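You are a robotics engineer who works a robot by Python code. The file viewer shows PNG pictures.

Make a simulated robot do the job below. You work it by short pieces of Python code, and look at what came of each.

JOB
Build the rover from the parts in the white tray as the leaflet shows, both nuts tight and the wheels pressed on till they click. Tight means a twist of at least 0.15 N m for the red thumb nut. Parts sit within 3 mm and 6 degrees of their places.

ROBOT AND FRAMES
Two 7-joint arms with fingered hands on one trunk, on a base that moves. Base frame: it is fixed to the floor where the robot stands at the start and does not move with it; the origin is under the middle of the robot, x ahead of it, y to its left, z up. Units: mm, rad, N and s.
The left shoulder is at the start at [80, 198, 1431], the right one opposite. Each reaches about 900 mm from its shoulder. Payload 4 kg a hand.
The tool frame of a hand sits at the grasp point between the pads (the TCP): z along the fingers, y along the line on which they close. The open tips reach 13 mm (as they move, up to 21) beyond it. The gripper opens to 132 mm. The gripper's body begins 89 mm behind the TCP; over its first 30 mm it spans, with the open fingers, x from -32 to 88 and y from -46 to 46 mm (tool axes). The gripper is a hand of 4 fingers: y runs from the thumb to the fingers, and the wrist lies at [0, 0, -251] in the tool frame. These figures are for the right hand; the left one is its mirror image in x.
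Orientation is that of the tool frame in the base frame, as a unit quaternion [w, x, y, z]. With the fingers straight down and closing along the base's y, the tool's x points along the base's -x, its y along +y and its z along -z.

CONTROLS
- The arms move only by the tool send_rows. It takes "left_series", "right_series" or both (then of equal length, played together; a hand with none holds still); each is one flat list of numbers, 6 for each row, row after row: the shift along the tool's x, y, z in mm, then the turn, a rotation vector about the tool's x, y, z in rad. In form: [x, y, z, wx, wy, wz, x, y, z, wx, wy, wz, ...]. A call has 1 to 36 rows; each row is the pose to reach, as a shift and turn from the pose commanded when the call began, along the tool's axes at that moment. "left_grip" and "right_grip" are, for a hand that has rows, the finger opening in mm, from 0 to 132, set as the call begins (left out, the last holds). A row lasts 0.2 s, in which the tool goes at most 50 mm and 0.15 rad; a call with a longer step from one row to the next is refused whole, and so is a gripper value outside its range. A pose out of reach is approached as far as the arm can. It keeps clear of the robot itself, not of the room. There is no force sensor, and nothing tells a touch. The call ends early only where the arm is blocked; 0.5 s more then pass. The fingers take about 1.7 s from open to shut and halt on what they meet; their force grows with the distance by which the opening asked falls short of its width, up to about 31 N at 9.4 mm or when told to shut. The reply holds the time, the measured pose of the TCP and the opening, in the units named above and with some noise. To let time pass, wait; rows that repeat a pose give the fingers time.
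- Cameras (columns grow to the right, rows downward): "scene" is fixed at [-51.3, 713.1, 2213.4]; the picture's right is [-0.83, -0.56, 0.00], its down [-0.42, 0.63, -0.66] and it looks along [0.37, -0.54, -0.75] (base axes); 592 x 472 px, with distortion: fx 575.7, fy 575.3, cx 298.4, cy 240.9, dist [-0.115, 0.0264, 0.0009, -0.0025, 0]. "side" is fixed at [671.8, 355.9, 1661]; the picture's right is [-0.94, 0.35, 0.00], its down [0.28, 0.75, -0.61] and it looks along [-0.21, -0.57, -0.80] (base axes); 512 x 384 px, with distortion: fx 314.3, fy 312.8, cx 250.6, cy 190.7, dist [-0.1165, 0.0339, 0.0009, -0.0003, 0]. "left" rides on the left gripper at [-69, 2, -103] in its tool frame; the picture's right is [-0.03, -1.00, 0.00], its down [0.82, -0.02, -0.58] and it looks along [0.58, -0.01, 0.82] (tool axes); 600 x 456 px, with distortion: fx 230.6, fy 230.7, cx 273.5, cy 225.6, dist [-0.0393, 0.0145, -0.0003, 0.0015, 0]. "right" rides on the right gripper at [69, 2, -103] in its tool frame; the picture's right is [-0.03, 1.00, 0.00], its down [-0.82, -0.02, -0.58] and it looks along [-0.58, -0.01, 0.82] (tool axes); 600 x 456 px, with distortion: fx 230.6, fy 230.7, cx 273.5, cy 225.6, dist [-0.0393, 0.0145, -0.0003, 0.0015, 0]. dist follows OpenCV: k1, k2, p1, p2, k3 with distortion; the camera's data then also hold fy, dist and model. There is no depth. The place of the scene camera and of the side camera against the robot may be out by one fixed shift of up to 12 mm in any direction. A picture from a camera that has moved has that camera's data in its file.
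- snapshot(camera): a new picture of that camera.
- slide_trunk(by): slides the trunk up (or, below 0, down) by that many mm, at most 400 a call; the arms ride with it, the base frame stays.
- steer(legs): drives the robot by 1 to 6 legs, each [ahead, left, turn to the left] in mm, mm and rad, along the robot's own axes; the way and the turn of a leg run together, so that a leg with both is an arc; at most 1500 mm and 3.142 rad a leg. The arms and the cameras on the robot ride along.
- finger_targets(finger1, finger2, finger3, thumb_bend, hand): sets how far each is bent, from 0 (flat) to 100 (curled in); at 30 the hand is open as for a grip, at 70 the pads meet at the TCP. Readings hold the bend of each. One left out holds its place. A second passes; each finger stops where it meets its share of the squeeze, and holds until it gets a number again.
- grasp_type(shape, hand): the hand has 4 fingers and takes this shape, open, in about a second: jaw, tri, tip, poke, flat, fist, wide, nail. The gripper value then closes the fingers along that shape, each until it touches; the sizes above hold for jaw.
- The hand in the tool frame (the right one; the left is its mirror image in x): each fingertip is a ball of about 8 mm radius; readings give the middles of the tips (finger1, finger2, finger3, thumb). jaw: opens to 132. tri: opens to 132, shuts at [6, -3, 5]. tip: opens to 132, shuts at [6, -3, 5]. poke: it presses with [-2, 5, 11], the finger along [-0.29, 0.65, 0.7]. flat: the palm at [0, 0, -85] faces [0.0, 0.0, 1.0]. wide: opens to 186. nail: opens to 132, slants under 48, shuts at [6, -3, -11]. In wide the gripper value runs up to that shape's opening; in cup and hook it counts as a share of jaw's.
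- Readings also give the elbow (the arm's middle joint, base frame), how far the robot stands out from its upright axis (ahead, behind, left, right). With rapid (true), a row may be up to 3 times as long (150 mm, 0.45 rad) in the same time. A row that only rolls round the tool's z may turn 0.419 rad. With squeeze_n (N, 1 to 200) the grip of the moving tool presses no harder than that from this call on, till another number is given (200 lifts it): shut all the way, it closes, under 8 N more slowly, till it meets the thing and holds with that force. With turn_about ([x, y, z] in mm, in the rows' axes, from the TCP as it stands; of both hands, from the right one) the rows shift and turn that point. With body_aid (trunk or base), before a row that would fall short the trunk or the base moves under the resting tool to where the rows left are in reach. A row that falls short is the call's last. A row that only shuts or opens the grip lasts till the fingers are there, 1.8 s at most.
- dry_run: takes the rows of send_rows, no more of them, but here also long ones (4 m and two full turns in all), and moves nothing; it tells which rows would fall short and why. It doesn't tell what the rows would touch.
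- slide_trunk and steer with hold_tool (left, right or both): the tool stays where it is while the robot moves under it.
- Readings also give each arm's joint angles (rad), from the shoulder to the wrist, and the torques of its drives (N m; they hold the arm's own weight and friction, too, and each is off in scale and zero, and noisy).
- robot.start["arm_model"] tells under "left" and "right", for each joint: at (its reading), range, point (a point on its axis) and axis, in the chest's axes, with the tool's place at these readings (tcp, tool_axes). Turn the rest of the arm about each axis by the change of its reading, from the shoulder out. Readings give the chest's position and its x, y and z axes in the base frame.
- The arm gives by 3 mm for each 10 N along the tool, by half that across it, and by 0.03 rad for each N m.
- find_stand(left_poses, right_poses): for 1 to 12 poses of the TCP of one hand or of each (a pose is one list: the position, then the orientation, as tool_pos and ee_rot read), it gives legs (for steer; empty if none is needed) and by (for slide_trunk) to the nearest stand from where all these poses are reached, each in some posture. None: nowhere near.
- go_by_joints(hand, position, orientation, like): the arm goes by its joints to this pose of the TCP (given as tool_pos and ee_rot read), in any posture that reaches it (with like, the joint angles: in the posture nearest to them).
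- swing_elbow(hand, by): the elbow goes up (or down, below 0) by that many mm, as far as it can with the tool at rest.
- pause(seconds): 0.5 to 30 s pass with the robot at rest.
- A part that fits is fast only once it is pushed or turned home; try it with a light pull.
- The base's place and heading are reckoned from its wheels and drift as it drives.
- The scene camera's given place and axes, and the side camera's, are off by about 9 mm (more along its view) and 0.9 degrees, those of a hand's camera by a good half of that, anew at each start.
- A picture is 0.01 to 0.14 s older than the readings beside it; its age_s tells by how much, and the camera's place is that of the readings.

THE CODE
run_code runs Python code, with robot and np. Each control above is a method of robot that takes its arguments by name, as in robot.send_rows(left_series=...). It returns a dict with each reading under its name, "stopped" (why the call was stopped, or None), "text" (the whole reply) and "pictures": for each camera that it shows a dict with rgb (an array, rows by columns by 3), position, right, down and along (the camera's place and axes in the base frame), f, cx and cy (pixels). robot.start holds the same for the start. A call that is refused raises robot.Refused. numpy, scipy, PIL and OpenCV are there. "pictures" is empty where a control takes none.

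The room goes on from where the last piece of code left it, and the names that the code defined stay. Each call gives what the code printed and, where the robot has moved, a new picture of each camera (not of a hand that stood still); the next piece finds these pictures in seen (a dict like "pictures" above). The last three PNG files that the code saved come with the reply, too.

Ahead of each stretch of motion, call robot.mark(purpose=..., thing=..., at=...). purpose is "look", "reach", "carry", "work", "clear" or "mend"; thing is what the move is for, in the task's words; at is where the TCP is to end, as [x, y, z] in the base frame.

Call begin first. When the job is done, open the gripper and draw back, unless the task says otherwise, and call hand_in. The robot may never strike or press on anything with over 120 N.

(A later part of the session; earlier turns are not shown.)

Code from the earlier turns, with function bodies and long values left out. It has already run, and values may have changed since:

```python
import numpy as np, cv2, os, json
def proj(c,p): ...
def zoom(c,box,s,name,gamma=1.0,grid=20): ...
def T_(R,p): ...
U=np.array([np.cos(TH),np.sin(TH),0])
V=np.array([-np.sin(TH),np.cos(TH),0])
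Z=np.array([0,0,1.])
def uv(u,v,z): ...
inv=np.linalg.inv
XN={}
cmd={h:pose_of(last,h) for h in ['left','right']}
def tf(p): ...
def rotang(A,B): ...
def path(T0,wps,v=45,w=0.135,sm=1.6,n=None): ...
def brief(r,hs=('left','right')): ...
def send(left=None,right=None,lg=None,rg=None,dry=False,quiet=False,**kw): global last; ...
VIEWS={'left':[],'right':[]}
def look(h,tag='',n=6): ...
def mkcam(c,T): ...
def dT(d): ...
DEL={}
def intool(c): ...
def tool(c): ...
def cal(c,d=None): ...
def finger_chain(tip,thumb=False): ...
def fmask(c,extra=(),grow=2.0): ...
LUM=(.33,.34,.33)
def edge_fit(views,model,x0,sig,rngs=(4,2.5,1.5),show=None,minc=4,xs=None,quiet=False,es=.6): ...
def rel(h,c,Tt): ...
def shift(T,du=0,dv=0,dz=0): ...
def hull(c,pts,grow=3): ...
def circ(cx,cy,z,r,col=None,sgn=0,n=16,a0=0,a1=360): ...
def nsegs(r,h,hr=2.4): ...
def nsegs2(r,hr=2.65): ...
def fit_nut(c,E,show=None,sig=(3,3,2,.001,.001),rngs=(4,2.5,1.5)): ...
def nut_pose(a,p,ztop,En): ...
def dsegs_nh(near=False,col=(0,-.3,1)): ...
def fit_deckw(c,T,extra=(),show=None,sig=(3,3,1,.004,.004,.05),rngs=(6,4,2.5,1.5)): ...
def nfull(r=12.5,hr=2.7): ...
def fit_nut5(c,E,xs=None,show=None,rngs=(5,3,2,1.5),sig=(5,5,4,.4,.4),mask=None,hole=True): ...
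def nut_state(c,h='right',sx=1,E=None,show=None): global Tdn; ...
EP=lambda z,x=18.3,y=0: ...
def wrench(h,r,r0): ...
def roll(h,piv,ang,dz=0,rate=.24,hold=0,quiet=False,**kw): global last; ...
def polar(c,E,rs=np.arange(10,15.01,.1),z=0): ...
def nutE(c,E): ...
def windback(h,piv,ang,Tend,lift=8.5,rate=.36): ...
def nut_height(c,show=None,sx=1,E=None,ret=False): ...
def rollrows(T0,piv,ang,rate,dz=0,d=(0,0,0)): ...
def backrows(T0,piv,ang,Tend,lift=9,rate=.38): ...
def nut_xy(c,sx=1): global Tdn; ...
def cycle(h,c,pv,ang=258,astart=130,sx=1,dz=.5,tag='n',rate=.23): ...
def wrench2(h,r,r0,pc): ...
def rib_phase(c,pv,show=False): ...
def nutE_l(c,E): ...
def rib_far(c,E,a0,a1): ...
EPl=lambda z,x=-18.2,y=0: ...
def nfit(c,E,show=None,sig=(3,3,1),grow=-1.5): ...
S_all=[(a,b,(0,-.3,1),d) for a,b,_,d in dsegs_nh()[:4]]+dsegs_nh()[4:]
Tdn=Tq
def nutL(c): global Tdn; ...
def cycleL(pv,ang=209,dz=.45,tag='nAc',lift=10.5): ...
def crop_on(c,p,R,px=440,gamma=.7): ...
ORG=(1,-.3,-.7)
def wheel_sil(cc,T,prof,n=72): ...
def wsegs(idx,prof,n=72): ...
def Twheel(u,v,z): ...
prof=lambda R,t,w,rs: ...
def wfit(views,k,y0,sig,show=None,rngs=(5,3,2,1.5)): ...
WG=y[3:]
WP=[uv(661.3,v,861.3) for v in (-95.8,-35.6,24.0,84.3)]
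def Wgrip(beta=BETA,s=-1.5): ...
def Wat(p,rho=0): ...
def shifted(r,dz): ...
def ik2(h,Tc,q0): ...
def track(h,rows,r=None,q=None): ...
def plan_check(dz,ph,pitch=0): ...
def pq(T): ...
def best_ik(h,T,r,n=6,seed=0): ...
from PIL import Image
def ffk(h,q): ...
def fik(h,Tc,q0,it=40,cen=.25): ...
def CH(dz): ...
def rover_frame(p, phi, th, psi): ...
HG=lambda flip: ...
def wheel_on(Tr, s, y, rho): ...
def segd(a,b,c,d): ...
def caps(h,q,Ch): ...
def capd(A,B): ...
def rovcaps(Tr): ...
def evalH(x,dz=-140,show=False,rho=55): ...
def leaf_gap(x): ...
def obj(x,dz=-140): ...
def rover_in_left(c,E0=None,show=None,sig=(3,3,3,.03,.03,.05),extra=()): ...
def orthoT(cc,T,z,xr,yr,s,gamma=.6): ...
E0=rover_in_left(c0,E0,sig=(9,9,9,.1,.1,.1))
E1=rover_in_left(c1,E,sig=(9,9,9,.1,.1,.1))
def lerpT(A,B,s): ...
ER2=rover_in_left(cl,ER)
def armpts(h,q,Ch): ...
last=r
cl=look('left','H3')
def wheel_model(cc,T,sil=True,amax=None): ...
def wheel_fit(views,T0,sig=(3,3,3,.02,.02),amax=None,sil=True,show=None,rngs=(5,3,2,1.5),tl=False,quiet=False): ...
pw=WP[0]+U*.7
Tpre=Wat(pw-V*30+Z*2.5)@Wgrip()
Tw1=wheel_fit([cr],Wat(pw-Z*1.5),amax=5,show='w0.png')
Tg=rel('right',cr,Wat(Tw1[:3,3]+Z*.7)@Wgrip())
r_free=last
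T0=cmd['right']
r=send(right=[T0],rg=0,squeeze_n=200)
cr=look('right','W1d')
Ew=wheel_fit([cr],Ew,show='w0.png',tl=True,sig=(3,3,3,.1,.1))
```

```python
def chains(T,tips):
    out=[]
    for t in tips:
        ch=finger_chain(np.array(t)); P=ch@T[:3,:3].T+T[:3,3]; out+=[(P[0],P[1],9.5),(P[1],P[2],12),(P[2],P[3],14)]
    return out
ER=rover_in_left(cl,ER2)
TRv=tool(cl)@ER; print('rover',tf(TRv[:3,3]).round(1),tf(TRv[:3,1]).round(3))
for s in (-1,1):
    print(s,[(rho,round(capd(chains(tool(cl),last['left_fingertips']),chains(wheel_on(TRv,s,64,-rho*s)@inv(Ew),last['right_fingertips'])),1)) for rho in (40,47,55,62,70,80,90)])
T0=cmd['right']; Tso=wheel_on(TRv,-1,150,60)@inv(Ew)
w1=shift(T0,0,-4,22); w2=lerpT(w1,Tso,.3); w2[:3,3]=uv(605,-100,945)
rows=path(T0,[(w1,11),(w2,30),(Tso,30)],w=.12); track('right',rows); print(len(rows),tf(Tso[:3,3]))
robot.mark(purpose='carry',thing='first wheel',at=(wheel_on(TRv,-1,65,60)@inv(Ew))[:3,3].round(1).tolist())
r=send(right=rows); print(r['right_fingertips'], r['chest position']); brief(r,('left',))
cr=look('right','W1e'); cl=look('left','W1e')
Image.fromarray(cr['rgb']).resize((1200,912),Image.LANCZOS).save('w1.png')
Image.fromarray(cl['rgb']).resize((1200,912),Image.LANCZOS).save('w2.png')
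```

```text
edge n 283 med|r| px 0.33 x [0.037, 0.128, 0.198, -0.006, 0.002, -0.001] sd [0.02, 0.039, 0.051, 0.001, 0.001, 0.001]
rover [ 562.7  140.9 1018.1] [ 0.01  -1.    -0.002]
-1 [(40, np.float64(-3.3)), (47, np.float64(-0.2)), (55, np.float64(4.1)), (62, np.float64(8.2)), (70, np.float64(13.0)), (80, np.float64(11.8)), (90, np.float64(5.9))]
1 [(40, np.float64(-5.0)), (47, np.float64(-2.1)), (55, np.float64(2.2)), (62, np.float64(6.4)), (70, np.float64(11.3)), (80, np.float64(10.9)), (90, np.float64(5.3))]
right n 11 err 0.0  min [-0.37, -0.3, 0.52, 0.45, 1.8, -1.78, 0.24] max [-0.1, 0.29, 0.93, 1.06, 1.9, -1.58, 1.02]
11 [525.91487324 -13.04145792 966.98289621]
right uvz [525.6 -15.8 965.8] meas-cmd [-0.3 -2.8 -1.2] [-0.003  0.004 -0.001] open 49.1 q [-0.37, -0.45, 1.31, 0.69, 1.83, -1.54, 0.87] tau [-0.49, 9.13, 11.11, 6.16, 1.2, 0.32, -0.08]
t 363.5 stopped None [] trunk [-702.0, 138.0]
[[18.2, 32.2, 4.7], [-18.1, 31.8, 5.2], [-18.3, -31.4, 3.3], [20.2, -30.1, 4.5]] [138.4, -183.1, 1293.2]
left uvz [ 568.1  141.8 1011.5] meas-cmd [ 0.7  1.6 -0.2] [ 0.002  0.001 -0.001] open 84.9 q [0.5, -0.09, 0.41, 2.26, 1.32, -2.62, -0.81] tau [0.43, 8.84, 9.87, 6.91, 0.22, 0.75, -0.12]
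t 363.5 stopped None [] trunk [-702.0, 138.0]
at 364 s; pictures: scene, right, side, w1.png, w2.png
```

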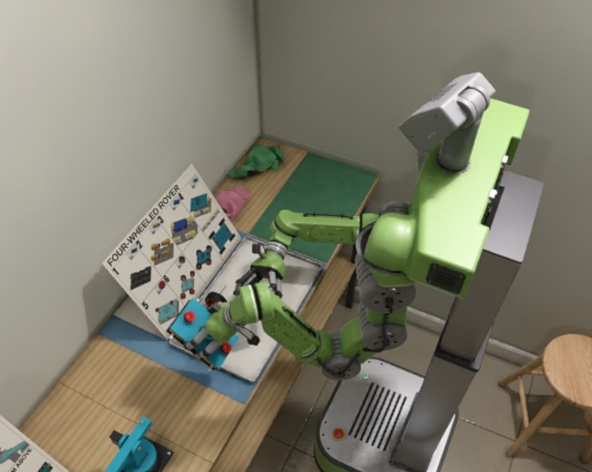

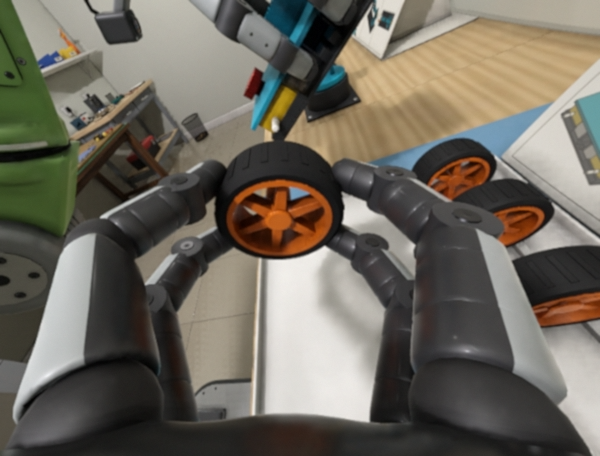

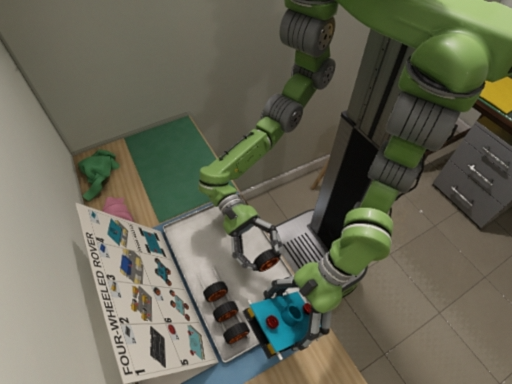

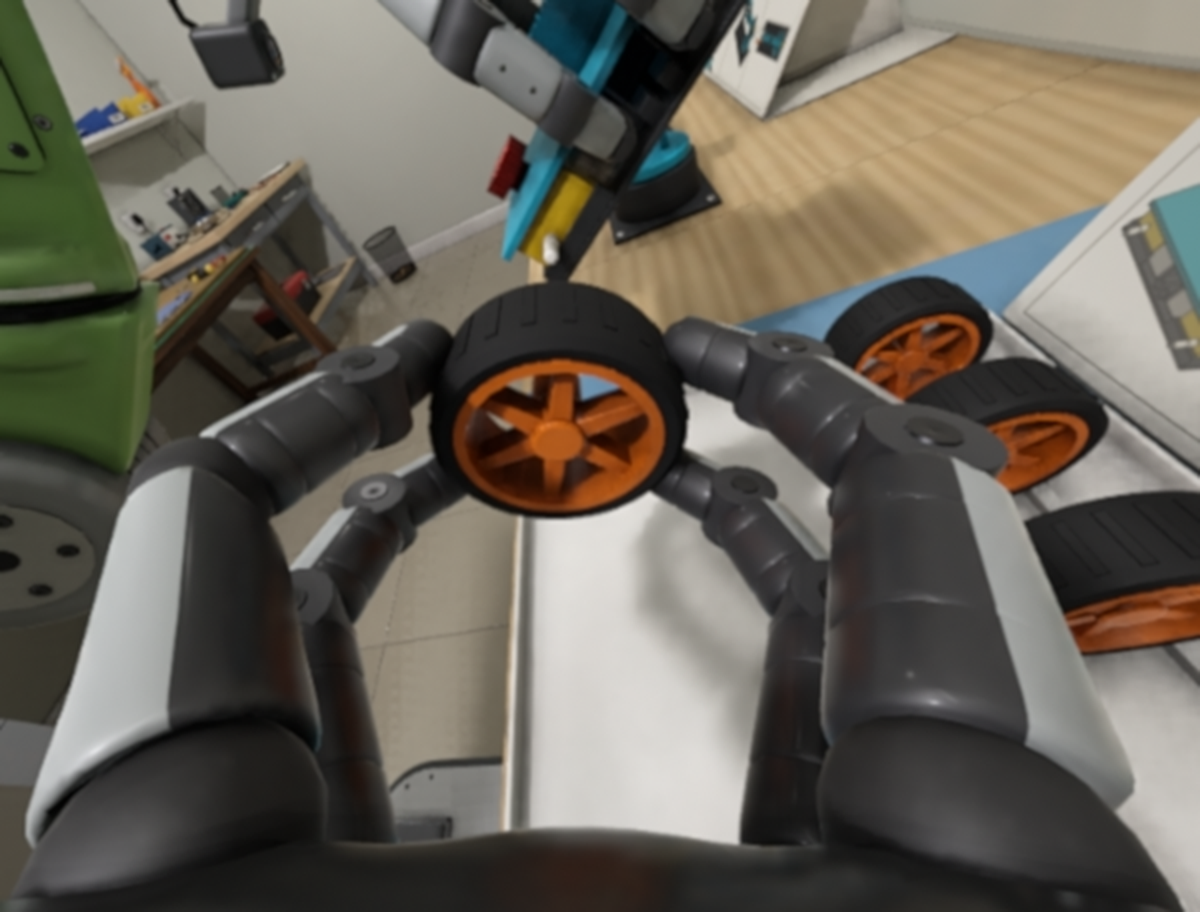

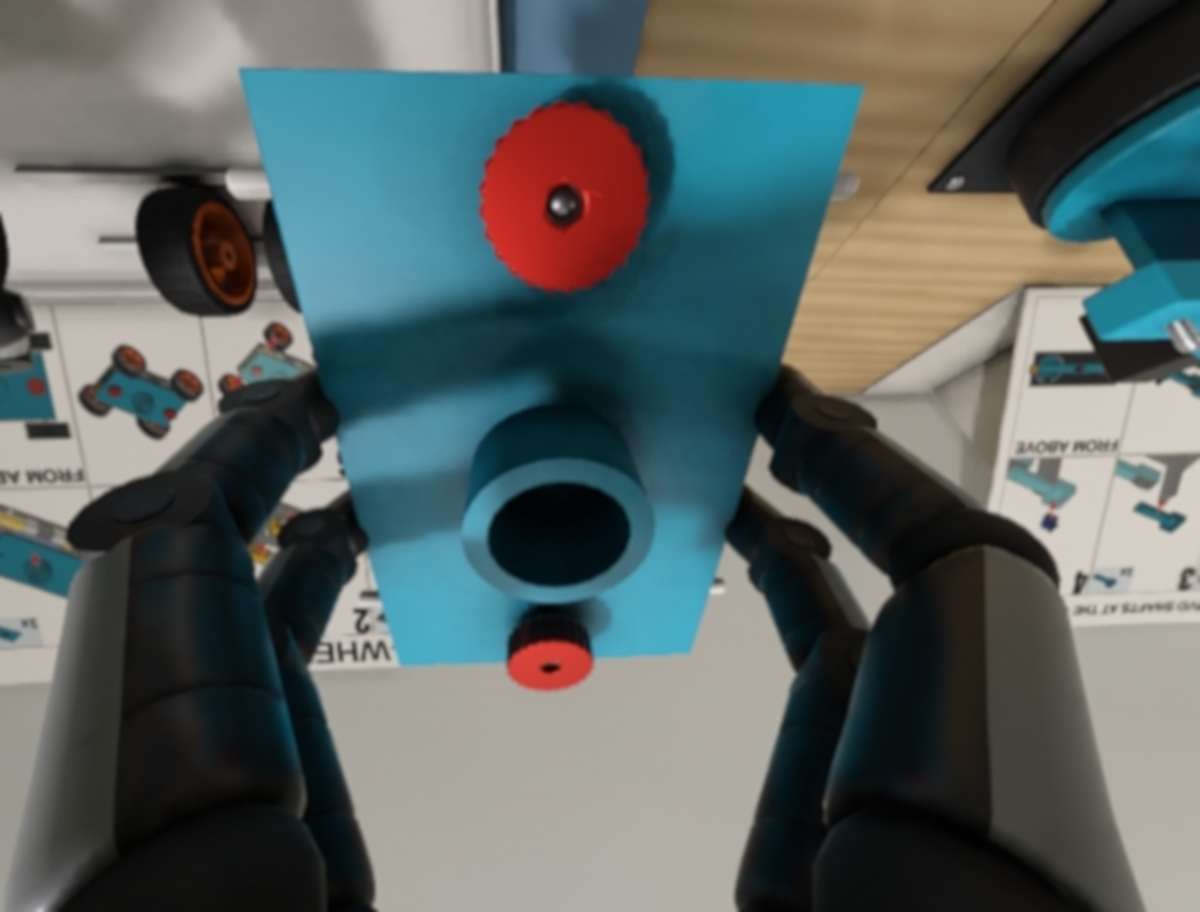

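```python
ER=rover_in_left(cl,ER); TRv=tool(cl)@ER
Ew=wheel_fit([cr],Ew,show='w0.png',tl=True,sig=(3,3,3,.1,.1)); print('wheel in tool',Ew[:3,3].round(2),Ew[:3,2].round(3))
def draw(c,cc,segs,T,box,s,name=None,gamma=.7,col=(255,0,0),im=None):
    if im is None: im=zoom(c,box,s,None,gamma=gamma,grid=10)
    for sg in segs:
        pp=proj(cc,np.array([sg[0],sg[1]],float)@T[:3,:3].T+T[:3,3]); cv2.line(im,tuple(np.int32((pp[0]-box[:2]+.5)*s)),tuple(np.int32((pp[1]-box[:2]+.5)*s)),col,1)
    if name: Image.fromarray(im).save(name)
    return im
def poly(P): return [(P[i],P[(i+1)%len(P)]) for i in range(len(P))]
def ycirc(x,y,z,r,n=16): an=np.linspace(0,2*np.pi,n,endpoint=False); return poly(np.c_[x+r*np.cos(an),np.full(n,y),z+r*np.sin(an)])
def side_model(sy):
    S=poly([(-77.8,50*sy,0),(77.8,50*sy,0),(77.8,50*sy,-4.5),(-77.8,50*sy,-4.5)])+poly([(77.8,50*sy,0),(77.8,-50*sy,0),(-77.8,-50*sy,0),(-77.8,50*sy,0)])
    for sx in(1,-1): S+=poly([(sx*37,49.5*sy,-5.5),(sx*74,49.5*sy,-5.5),(sx*74,49.5*sy,-28),(sx*37,49.5*sy,-28)])+ycirc(sx*62.6,64.7*sy,-16.8,2.7)+ycirc(sx*62.6,52.7*sy,-16.8,2.7)+circ(sx*60,0,14.6,12.5)
    return S
box=(230,0,390,150)
im=draw(cr,cal(cr),side_model(1),TRv,box,6,'w1.png')
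zoom(cr,(245,85,305,145),14,'w2.png',gamma=.8,grid=10);
```

```text
edge n 277 med|r| px 0.29 x [0.177, 0.143, 0.196, 0.002, 0.002, -0.004] sd [0.021, 0.041, 0.052, 0.001, 0.001, 0.001]
edge n 140 med|r| px 0.28 x [1.027, 0.466, -1.054, 0.003, -0.006] sd [0.157, 0.08, 0.159, 0.004, 0.003]
wheel in tool [0.36 0.67 2.55] [0.206 0.    0.978]
at 364 s; pictures: w0.png, w1.png, w2.png
```

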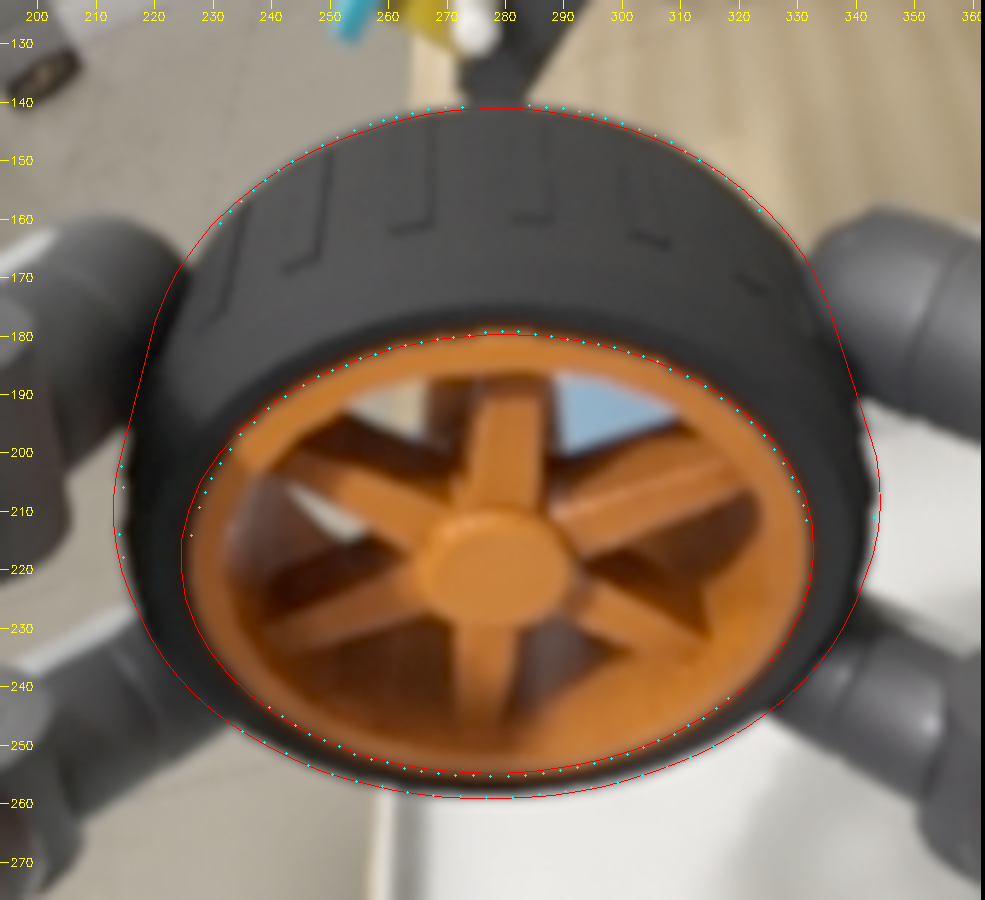

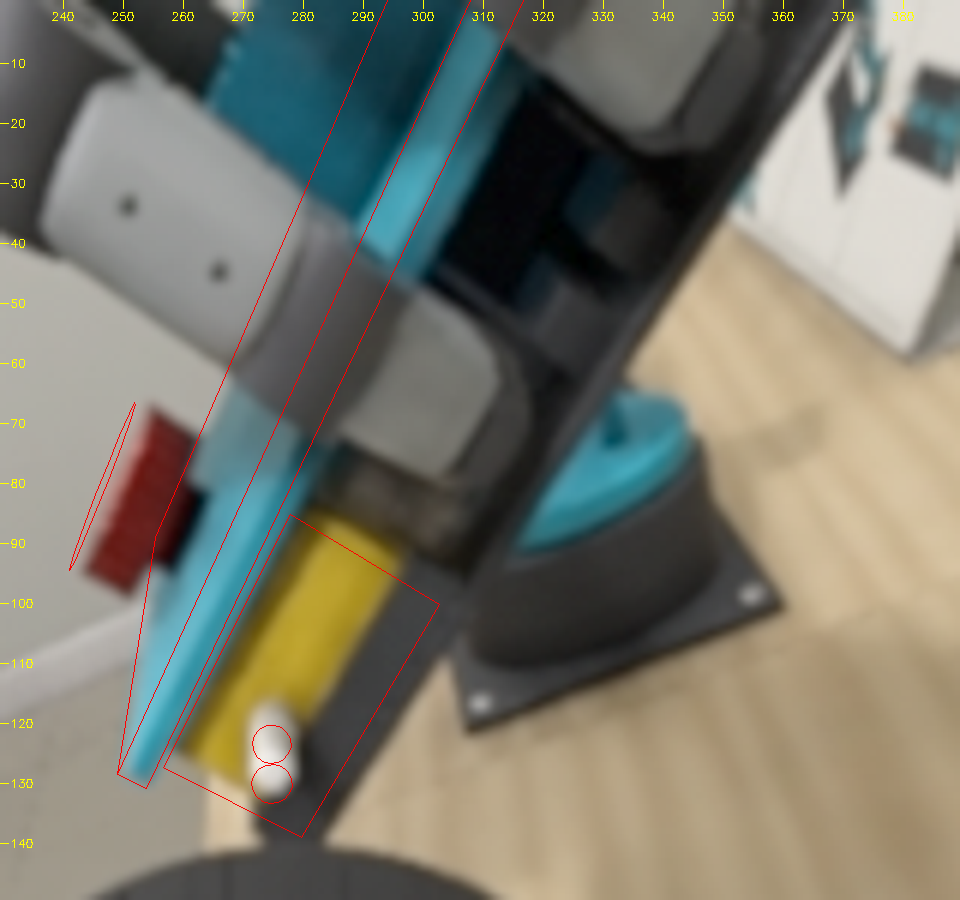

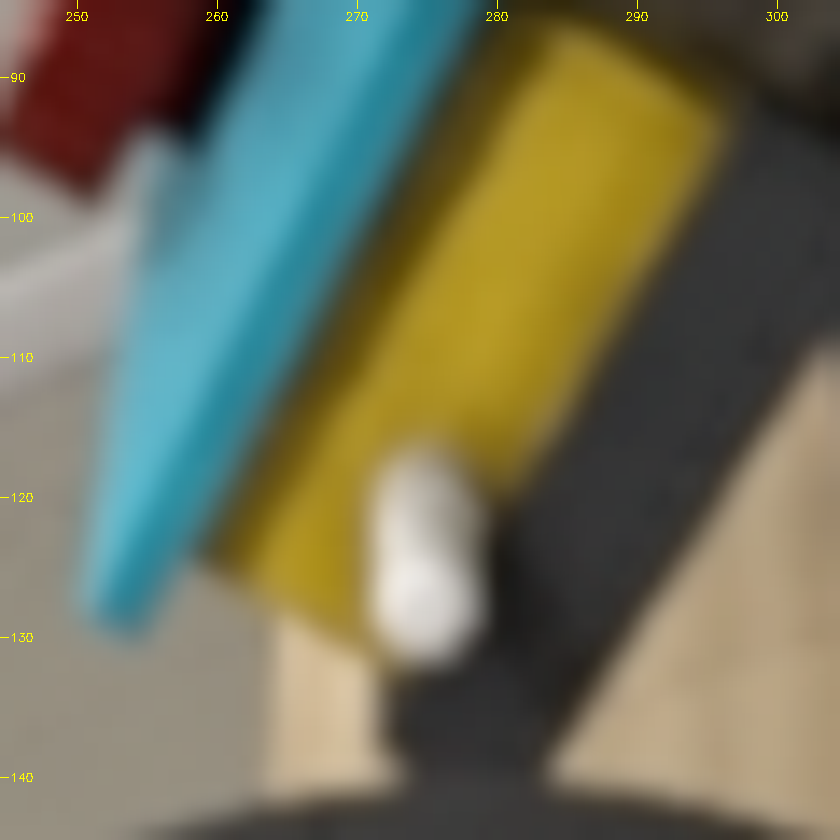

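```python
def shaft_segs(cpos,x,z,sy,y0,y1,r,col=LUM,pol=True):
    p=np.array([x,sy*(y0+y1)/2,z]); n=np.cross([0,1,0],p-cpos); n/=np.linalg.norm(n)
    return [((np.array([x,sy*y0,z])+s*r*n),(np.array([x,sy*y1,z])+s*r*n),col)+((tuple(-s*n),) if pol else ()) for s in(1,-1)]
def vis_y0(cpos,z,sy):   # where the shaft comes out from under the deck edge
    return max(53.5,(sy*cpos[1]+(50-sy*cpos[1])*(cpos[2]-z)/cpos[2] if sy*cpos[1]<50 else 0)+1.0)
SV=[]
for i in (30,31,33,34,35,36,37):
    c=VIEWS['left'][i]
    if i>=36: Ei=(E0,E1)[i-36]
    else:
        Ei=inv(tool(c))@Tdn
        ex=[hull(intool(c),np.array([(Ei@np.r_[s[0],1])[:3] for s in circ(sx*60,0,15,14)+circ(sx*60,0,2,14)]),3) for sx in(-1,1)]
        for k in range(2): Ei=Ei@dT(edge_fit([(intool(c),fmask(c,ex))],lambda y,j:(S_all,Ei@dT(y)),np.zeros(6),(5,5,3,.008,.008,.05),rngs=(12,8,4,2.5,1.5) if k==0 else (2,1.5),minc=1.5,quiet=k==0))
    SV.append((c,mkcam(c,inv(Ei)@XN['left']@dT(DEL['left']))))
SH={}
WHT=(1,-.5,.5)
for sx in(1,-1):
    for sy in(1,-1):
        vs=[]
        for c,cc in SV:
            y0=vis_y0(cc['position'],-16.8,sy); px=proj(cc,np.array([[sx*62.6,sy*62,-16.8]]))[0]; m=fmask(c)
            if y0<61.5 and 8<px[0]<592 and 8<px[1]<448 and m[int(px[1]),int(px[0])]: vs.append((cc,m,y0,c['tag']))
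        x=edge_fit([(v[0],v[1]) for v in vs],lambda y,j:(shaft_segs(vs[j][0]['position'],y[0],y[1],sy,vs[j][2],63.3,y[2],WHT),np.eye(4)),[sx*62.6,-16.8,2.8],(1.5,1.5,.3),rngs=(3,2,1.5),minc=2)
        SH[sx,sy]=x; print(sx,sy,[v[3] for v in vs])
```

```text
edge n 301 med|r| px 0.11 x [0.146, -0.012, -0.249, -0.0, -0.002, -0.0] sd [0.072, 0.02, 0.109, 0.001, 0.001, 0.0]
edge n 306 med|r| px 0.12 x [-0.002, -0.01, -0.026, -0.0, 0.0, -0.0] sd [0.046, 0.034, 0.072, 0.001, 0.002, 0.001]
edge n 288 med|r| px 0.12 x [-0.001, 0.0, -0.002, -0.0, 0.0, -0.0] sd [0.046, 0.021, 0.055, 0.001, 0.002, 0.001]
edge n 291 med|r| px 0.12 x [-0.004, -0.003, 0.006, -0.0, 0.0, -0.0] sd [0.053, 0.022, 0.057, 0.001, 0.002, 0.001]
edge n 291 med|r| px 0.12 x [-0.005, 0.0, 0.001, 0.0, 0.0, -0.0] sd [0.042, 0.03, 0.063, 0.001, 0.002, 0.001]
edge n 14 med|r| px 0.19 x [61.496, -16.95, 2.856] sd [0.12, 1.466, 0.073]
1 1 ['H0', 'H1']
edge n 4 med|r| px 0.07 x [62.022, -16.638, 2.981] sd [0.158, 1.485, 0.113]
1 -1 ['H0']
edge n 44 med|r| px 0.13 x [-62.872, -16.857, 2.866] sd [0.098, 0.364, 0.053]
-1 1 ['A7', 'Ap0', 'Ap2', 'H0']
edge n 27 med|r| px 0.13 x [-61.947, -16.157, 2.62] sd [0.341, 0.825, 0.07]
-1 -1 ['Ap3', 'Ap4', 'H0']
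at 364 s; pictures: none, as the robot has not moved
```

```python
YEL=(.5,.5,-1)
SP=np.array([-4.5,-31.5,-20.5,37.,75.5,51.])   # deck underside z, chassis bottom z, wall top z, gearbox inner x, gearbox outer x, wall y
def side_segs(sx,sy,p):
    t,zb,zw,xi,xo,yw=p
    S=[((sx*31,sy*50,t),(sx*75,sy*50,t),(-1,.3,.7),(0,0,1)),((-9,sy*50,t),(9,sy*50,t),(-1,.3,.7),(0,0,1)),
       ((sx*-10,sy*yw,zb),(sx*73,sy*yw,zb),LUM,(0,0,-1)),
       ((sx*39,sy*48.5,zw),(sx*56,sy*48.5,zw),YEL,(0,0,1)),
       ((sx*xi,sy*48.5,-10),(sx*xi,sy*48.5,-18.5),YEL,(sx,0,0)),((sx*xo,sy*48.5,-7),(sx*xo,sy*48.5,-15),YEL,(-sx,0,0)),
       ((sx*77.8,sy*48,0),(sx*77.8,-sy*20,0),(-1,.3,.7),(-sx,0,0))]
    return S
def rmask(c,Ew_,Q):
    ct=intool(c); an=np.radians(np.arange(0,360,10)); P=np.concatenate([np.c_[r_*np.cos(an),r_*np.sin(an),np.full(36,z)] for z,r_ in prof(*WG[:4])])
    return fmask(c,[hull(ct,P@Ew_[:3,:3].T+Ew_[:3,3],3)])
def qmove(Q,ps,d): Pp=T_(np.eye(3),ps); return Q@Pp@dT(d)@inv(Pp)
def fit_Q(cr,Q0,sx,sy,free=True,shaft=True,show=None,sig=(2.5,2.5,2.5,.015,.015,.015),sp=None):
    sp=SP if sp is None else sp; ct=intool(cr); x,z,r_=SH[sx,sy]; ps=np.array([x,sy*60,z]); cp=(inv(Q0)@np.r_[ct['position'],1])[:3]
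    def model(y,j):
        S=side_segs(sx,sy,sp+y[6:12])
        if shaft: S=S+shaft_segs(cp,x,z,sy,54,64,2.8,(0,0,1))
        return S,qmove(Q0,ps,y[:6])
    y=edge_fit([(ct,rmask(cr,Ew,Q0))],model,np.zeros(12),tuple(sig)+((.6,1.,2,2,2,1.5) if free else (.1,)*6),rngs=(5,3,2,1.5),minc=2.5,show=show)
    return qmove(Q0,ps,y[:6]),sp+y[6:12]
Q0=inv(tool(cr))@TRv
Q,SP1=fit_Q(cr,Q0,1,1,show='w1.png')
def report(Q,Ew,sx,sy):
    W=inv(Q)@Ew; hub=(W@[0,0,12.2,1])[:3]; ax=W[:3,2]; x,z,_=SH[sx,sy]
    print('hub-shaft dx %.2f dz %.2f  hub face y %.1f  axis tilt x %.3f z %.3f'%(hub[0]-x,hub[2]-z,hub[1],ax[0],ax[2])); return W
report(Q0,Ew,1,1); report(Q,Ew,1,1); print(SP1)
```

```text
edge n 102 med|r| px 0.11 x [-1.759, -1.251, -0.856, -0.0, -0.022, -0.004, -0.301, 0.616, 0.36, 0.225, -1.361, -0.414] sd [1.314, 2.135, 0.464, 0.008, 0.004, 0.013, 0.366, 0.581, 0.446, 1.11, 1.102, 1.397]
hub-shaft dx 0.37 dz -0.87  hub face y 141.5  axis tilt x 0.012 z 0.001
hub-shaft dx 1.83 dz -0.02  hub face y 142.7  axis tilt x 0.016 z -0.000
[ -4.8009418  -30.88400834 -20.14020239  37.22460045  74.13866905
  50.5859554 ]
at 364 s; pictures: w1.png
```

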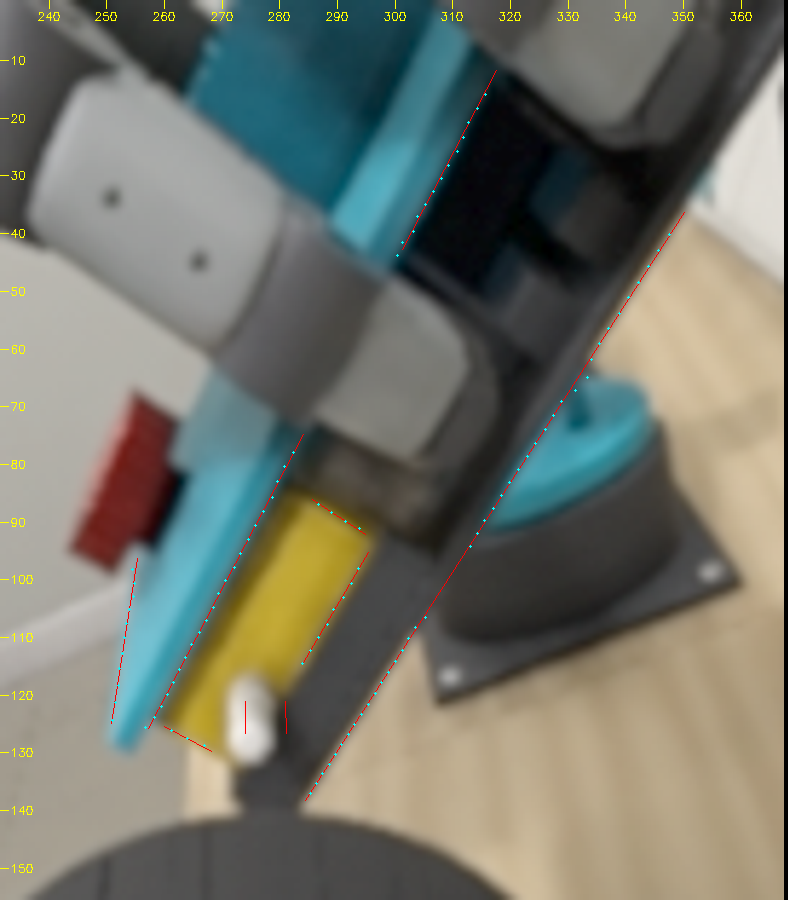

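```python
from scipy.spatial import ConvexHull
def shaft_outline(cp,x,z,sy,y0=53.,y1=64.7,r=2.8,ch=.7,col=(0,0,1),base=False):
    an=np.radians(np.arange(0,360,15)); C=lambda y,rr:np.c_[x+rr*np.cos(an),np.full(len(an),sy*y),z+rr*np.sin(an)]
    P=np.vstack([C(y0,r),C(y1-ch,r),C(y1,r-ch)]); m=P.mean(0); w=m-cp; w/=np.linalg.norm(w); a=np.cross(w,[0,0,1.]); a/=np.linalg.norm(a); b=np.cross(w,a); d=P-cp
    idx=ConvexHull(np.c_[d@a,d@b]/(d@w)[:,None]).vertices; S=[]
    for i,j in zip(idx,np.roll(idx,-1)):
        if i<len(an) and j<len(an) and not base: continue
        n=max(1,int(np.linalg.norm(P[i]-P[j])/1.6))
        for k in range(n):
            p,q=P[i]+(P[j]-P[i])*k/n,P[i]+(P[j]-P[i])*(k+1)/n; mm=(p+q)/2; ax=np.array([x,sy*np.clip(sy*mm[1],y0+3,y1-3),z]); S.append((p,q,col,tuple((ax-mm)/np.linalg.norm(ax-mm))))
    return S
def fit_Q(cr,Q0,sx,sy,free=True,shaft=True,show=None,sig=(2.5,2.5,2.5,.015,.015,.015),sp=None):
    sp=SP if sp is None else sp; ct=intool(cr); x,z,r_=SH[sx,sy]; ps=np.array([x,sy*60,z]); cp=(inv(Q0)@np.r_[ct['position'],1])[:3]
    SO=shaft_outline(cp,x,z,sy) if shaft else []; m=rmask(cr,Ew,Q0)
    if shaft:
        y=edge_fit([(ct,m)],lambda y,j:(SO,qmove(Q0,ps,np.r_[y,0,0,0])),np.zeros(3),sig[:3],rngs=(4,3,2),minc=2.5,quiet=True); xs=np.r_[y,np.zeros(10)]
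    else: xs=None
    def model(y,j):
        S=side_segs(sx,sy,sp[:6]+y[6:12]); S[-1]=(np.array(S[-1][0])+[y[12]*sx,0,0],np.array(S[-1][1])+[y[12]*sx,0,0])+S[-1][2:]
        return S+SO,qmove(Q0,ps,y[:6])
    y=edge_fit([(ct,m)],model,np.zeros(13),tuple(sig)+((1.5,1.5,1.5,1.5,1.5,1.5,1.) if free else (.1,)*6+(1.,)),xs=xs,rngs=(3.5,2.5,2,1.5),minc=2.5,show=show)
    return qmove(Q0,ps,y[:6]),sp+y[6:12]
Q,SP1=fit_Q(cr,Q0,1,1,show='w1.png'); report(Q,Ew,1,1); print(SP1)
```

```text
edge n 122 med|r| px 0.12 x [0.379, -1.66, 0.383, 0.024, -0.021, -0.008, -1.343, -0.21, -0.585, -1.739, 0.0, 0.057, -0.902] sd [0.847, 1.985, 0.477, 0.007, 0.003, 0.013, 0.227, 0.455, 0.243, 0.458, 1.5, 1.449, 0.951]
hub-shaft dx -0.71 dz -3.24  hub face y 143.1  axis tilt x 0.020 z 0.024
[ -5.84259337 -31.71027323 -21.08549305  35.26112001  75.5
  51.05728672]
at 364 s; pictures: w1.png
```

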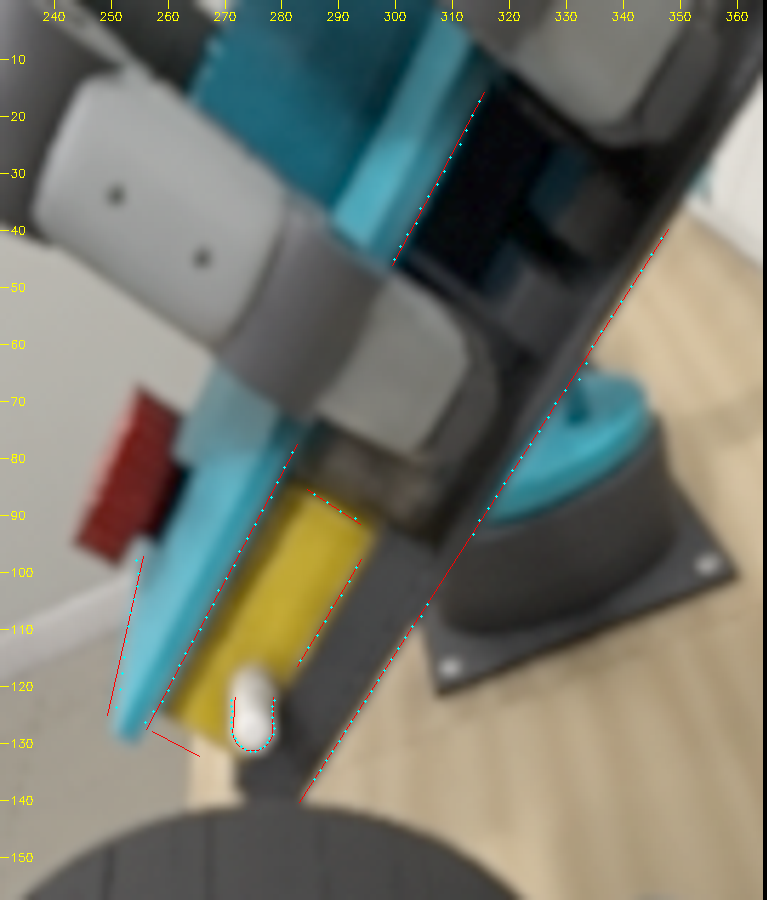

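```python
def side_segs(sx,sy,p):
    t,zb,zw,xi,xo,yw=p
    return [((sx*31,sy*50,t),(sx*75,sy*50,t),(-1,.3,.7),(0,0,1)),((-9,sy*50,t),(9,sy*50,t),(-1,.3,.7),(0,0,1)),
       ((sx*-10,sy*yw,zb),(sx*73,sy*yw,zb),LUM,(0,0,-1)),
       ((sx*39,sy*48.5,zw),(sx*56,sy*48.5,zw),YEL,(0,0,1)),
       ((sx*xi,sy*48.5,-10),(sx*xi,sy*48.5,-18.5),YEL,(sx,0,0)),((sx*xo,sy*48.5,-7),(sx*xo,sy*48.5,-15),YEL,(-sx,0,0))]
def fit_Q(cr,Q0,sx,sy,free=True,shaft=True,show=None,sig=(2.5,2.5,2.5,.008,.012,.008),sp=None):
    sp=SP if sp is None else sp; ct=intool(cr); x,z,r_=SH[sx,sy]; ps=np.array([x,sy*60,z]); cp=(inv(Q0)@np.r_[ct['position'],1])[:3]
    SO=shaft_outline(cp,x,z,sy) if shaft else []; m=rmask(cr,Ew,Q0); xs=None
    if shaft:
        y=edge_fit([(ct,m)],lambda y,j:(SO,qmove(Q0,ps,np.r_[y,0,0,0])),np.zeros(3),sig[:3],rngs=(4,3,2),minc=2.5,quiet=True); xs=np.r_[y,np.zeros(9)]
    y=edge_fit([(ct,m)],lambda y,j:(side_segs(sx,sy,sp+y[6:12])+SO,qmove(Q0,ps,y[:6])),np.zeros(12),tuple(sig)+((1.5,)*6 if free else (.1,)*6),xs=xs,rngs=(4.5,2.5,2,1.5),minc=2.5,show=show)
    return qmove(Q0,ps,y[:6]),sp+y[6:12]
SP=np.array([-5.5,-31.5,-21,35.5,72.5,51.])
Q,SP1=fit_Q(cr,Q0,1,1); report(Q,Ew,1,1); print(SP1)
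def wheel_goal(sx,sy,yface,rho):
    x,z,_=SH[sx,sy]; s=-sx*sy
    W=T_(np.c_[[0,0,1],[-sy,0,0],[0,-sy,0]],[x,sy*(yface+12.2),z])@dT([0,0,0,0,0,np.radians(-rho*s)]); return W
def goal_cmd(Q,sx,sy,yface,rho): return cmd['right']@Q@wheel_goal(sx,sy,yface,rho)@inv(Ew)
Tn_=goal_cmd(Q,1,1,71.5,68); print(tf(Tn_[:3,3]-cmd['right'][:3,3]),np.degrees(rotang(Tn_,cmd['right'])))
r=send(right=path(cmd['right'],[(Tn_,22)])); print(r['right_fingertips'])
cr0,cl0,Qs=cr,cl,Q
cr=look('right','W1f'); cl=look('left','W1f')
Image.fromarray(cr['rgb']).resize((1200,912),Image.LANCZOS).save('w1.png')
zoom(cl,(0,0,200,220),5,'w2.png',gamma=.7);
```

```text
edge n 114 med|r| px 0.12 x [-0.329, 0.085, 0.9, 0.0, -0.022, -0.002, -0.786, -0.53, -0.489, -0.012, -0.582, 0.158] sd [0.894, 2.092, 0.508, 0.008, 0.003, 0.008, 0.255, 0.483, 0.253, 0.462, 0.376, 1.439]
hub-shaft dx 0.53 dz -1.82  hub face y 141.4  axis tilt x 0.014 z 0.001
[ -6.28645386 -32.0302898  -21.48941     35.48824501  71.91809724
  51.15789165]
[-1.02719613 69.87330518  2.04853287] 8.983417260980659
right uvz [525.  55. 969.] meas-cmd [ 0.1 -1.9 -0. ] [ 0.003 -0.002  0.005] open 48.9 q [-0.52, -0.27, 1.24, 0.54, 1.8, -1.37, 0.93] tau [-1.0, 10.05, 12.01, 6.21, 1.02, 0.23, -0.01]
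t 365.0 stopped None [] trunk [-702.0, 138.0]
[[18.2, 32.2, 4.7], [-18.1, 31.8, 5.2], [-18.3, -31.4, 3.3], [20.2, -30.1, 4.5]]
at 365 s; pictures: scene, right, side, w1.png, w2.png
```

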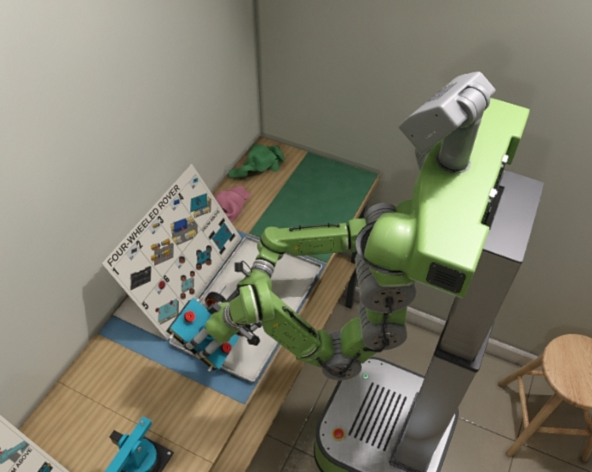

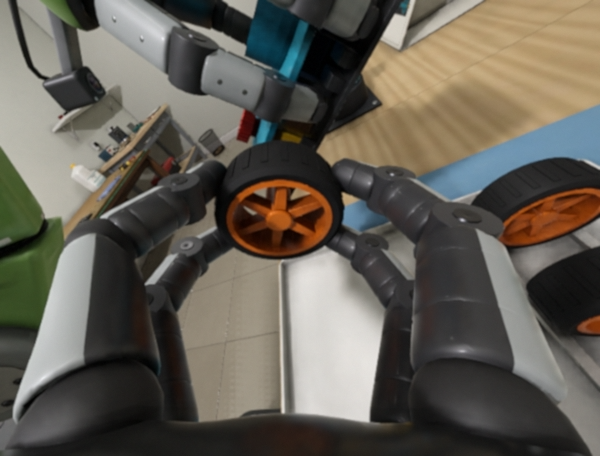

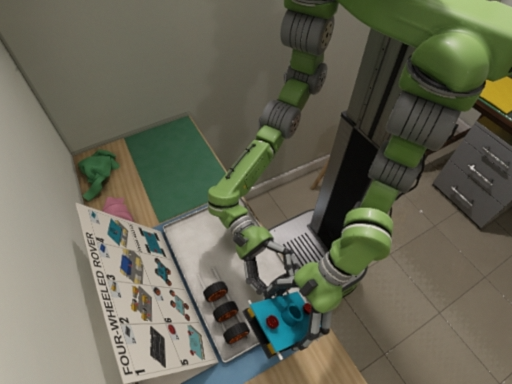

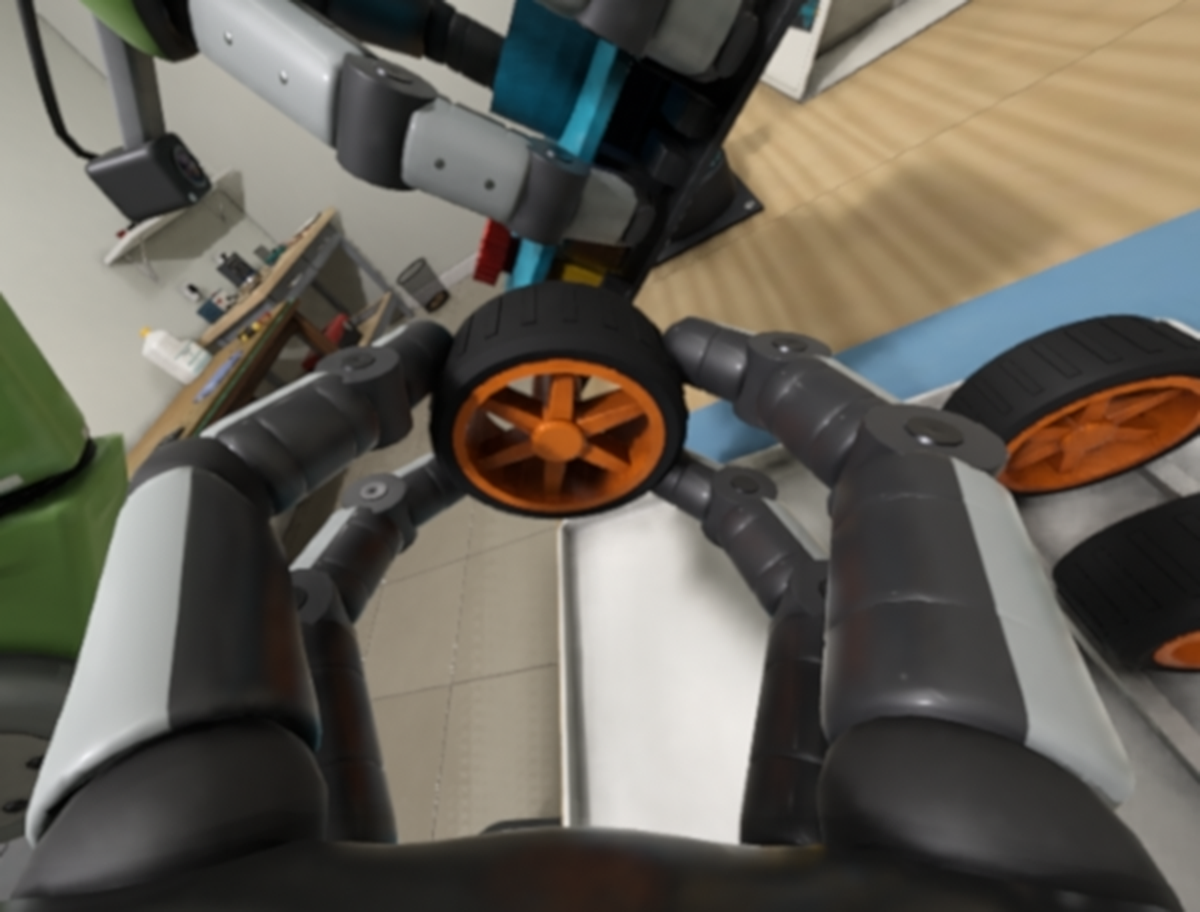

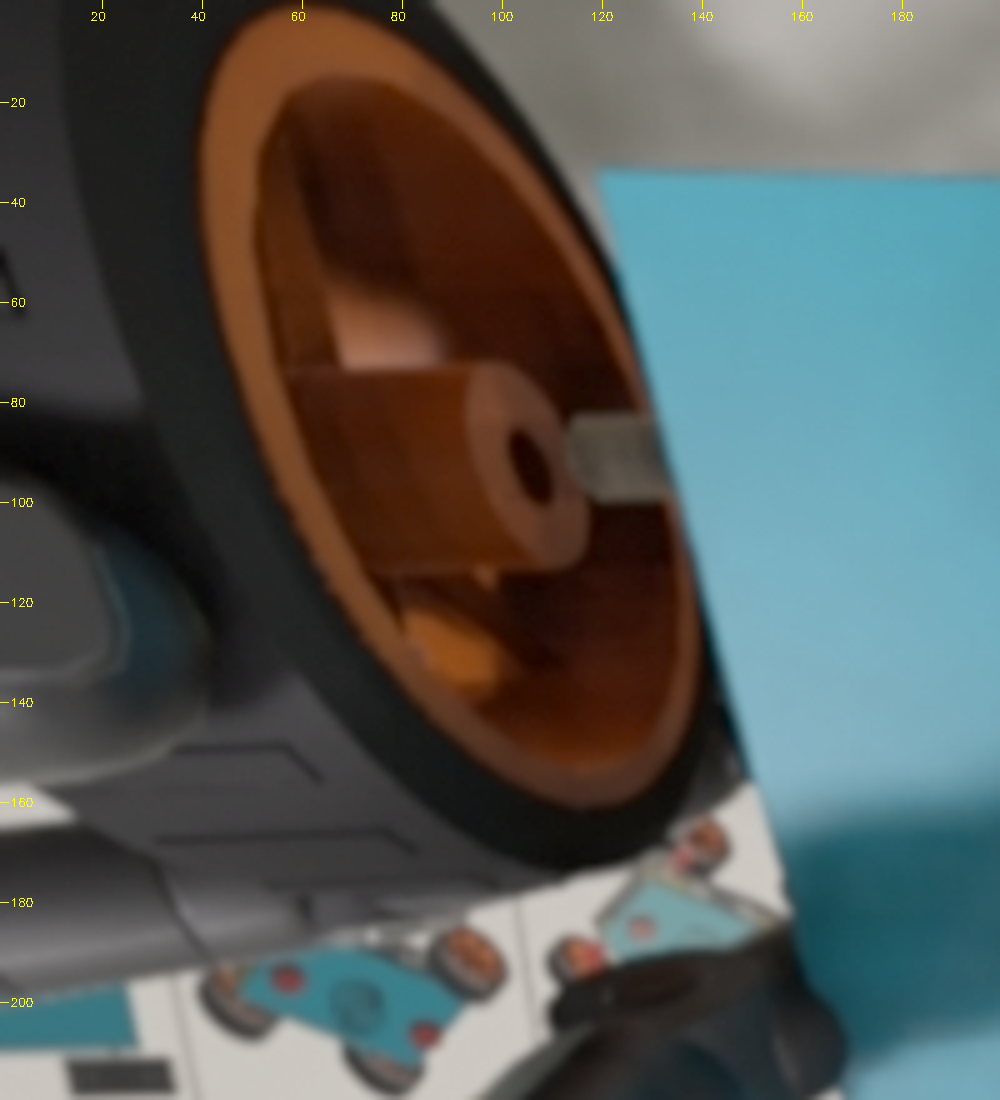

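```python
def lmask(cl,ER,cr=None,Q=None):
    ct=intool(cl); P=np.array([(x,y,z) for x in(-77.8,77.8) for y in(-50,50) for z in(0,-4.5)])@ER[:3,:3].T+ER[:3,3]; ex=[hull(ct,P,3.5)]
    m=fmask(cl,ex).astype(np.uint8)
    if cr is not None:
        X=ER@inv(Q)
        for a,b,r_ in chains(X,cr['r']['right_fingertips']):
            for t in np.linspace(0,1,8):
                p=a*(1-t)+b*t; d=p-ct['position']
                if d@ct['along']<r_+8: continue
                d/=np.linalg.norm(d); e1=np.cross(d,[1,0,0]); e1/=np.linalg.norm(e1); e2=np.cross(d,e1); an=np.linspace(0,6.283,16)
                if ((inv(ER)@np.r_[p,1])[2]>-16.8): cv2.fillPoly(m,[np.int32(np.clip(proj(ct,p+(r_+1)*(np.outer(np.cos(an),e1)+np.outer(np.sin(an),e2))),-2000,2000))],0)
    return m>0
HP=np.array([12.2,26.5,12.2,7.,2.7])
def inner_segs(p): return circ(0,0,p[0],p[1],ORG,-1,60)+circ(0,0,p[2],p[4],(1,0,0),1,14)
def joint_fit(cr,cl,Q0,sx,sy,sp,show=None,sig=(1.5,1.5,1.,.008,.008,.008),hp=None,hsig=(.3,.2,.5,.3,.2)):
    hp=HP if hp is None else hp; ct=intool(cr); ctl=intool(cl); x,z,r_=SH[sx,sy]; ps=np.array([x,sy*60,z]); mr=rmask(cr,Ew,Q0); ml=lmask(cl,ER,cr,Q0)
    SS=side_segs(sx,sy,sp)
    def model(y,j):
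        Qy=qmove(Q0,ps,y[:6])
        if j==0: return SS,Qy
        return inner_segs(hp+y[6:11]),ER@inv(Qy)@Ew@dT([0,0,0,y[11],y[12],0])
    y=edge_fit([(ct,mr),(ctl,ml)],model,np.zeros(13),tuple(sig)+tuple(hsig)+(.008,.008),rngs=(6,4,2.5,1.5),minc=2,show=show)
    return qmove(Q0,ps,y[:6]),hp+y[6:11],Ew@dT([0,0,0,y[11],y[12],0])
Ew=wheel_fit([cr],Ew,tl=True,sig=(3,3,3,.1,.1)); print(Ew[:3,3].round(2),Ew[:3,2].round(3))
Qp=inv(tool(cr))@tool(cr0)@Qs; report(Qp,Ew,1,1)
Qc=wheel_goal(1,1,71.5,68); Qc=Ew@inv(Qc)
Q,HP1,Ew1=joint_fit(cr,cl,Qc,1,1,SP1,show='w1.png'); report(Q,Ew1,1,1); print(HP1)
```

```text
edge n 137 med|r| px 0.28 x [-0.361, -0.026, 0.269, 0.001, -0.008] sd [0.167, 0.074, 0.164, 0.004, 0.003]
[0.06 0.64 2.89] [ 0.198 -0.001  0.98 ]
hub-shaft dx -0.32 dz 0.92  hub face y 71.0  axis tilt x 0.009 z 0.005
edge n 172 med|r| px 0.13 x [0.221, 2.055, 0.114, 0.004, -0.002, -0.016, -0.209, 0.052, 0.338, 0.0, -0.003, 0.004, -0.006] sd [0.093, 0.198, 0.16, 0.006, 0.003, 0.004, 0.214, 0.068, 0.221, 0.3, 0.079, 0.005, 0.005]
hub-shaft dx -0.29 dz -0.13  hub face y 69.4  axis tilt x 0.023 z 0.005
[11.99085215 26.55209524 12.53777248  7.          2.69721497]
at 365 s; pictures: w1.png
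```

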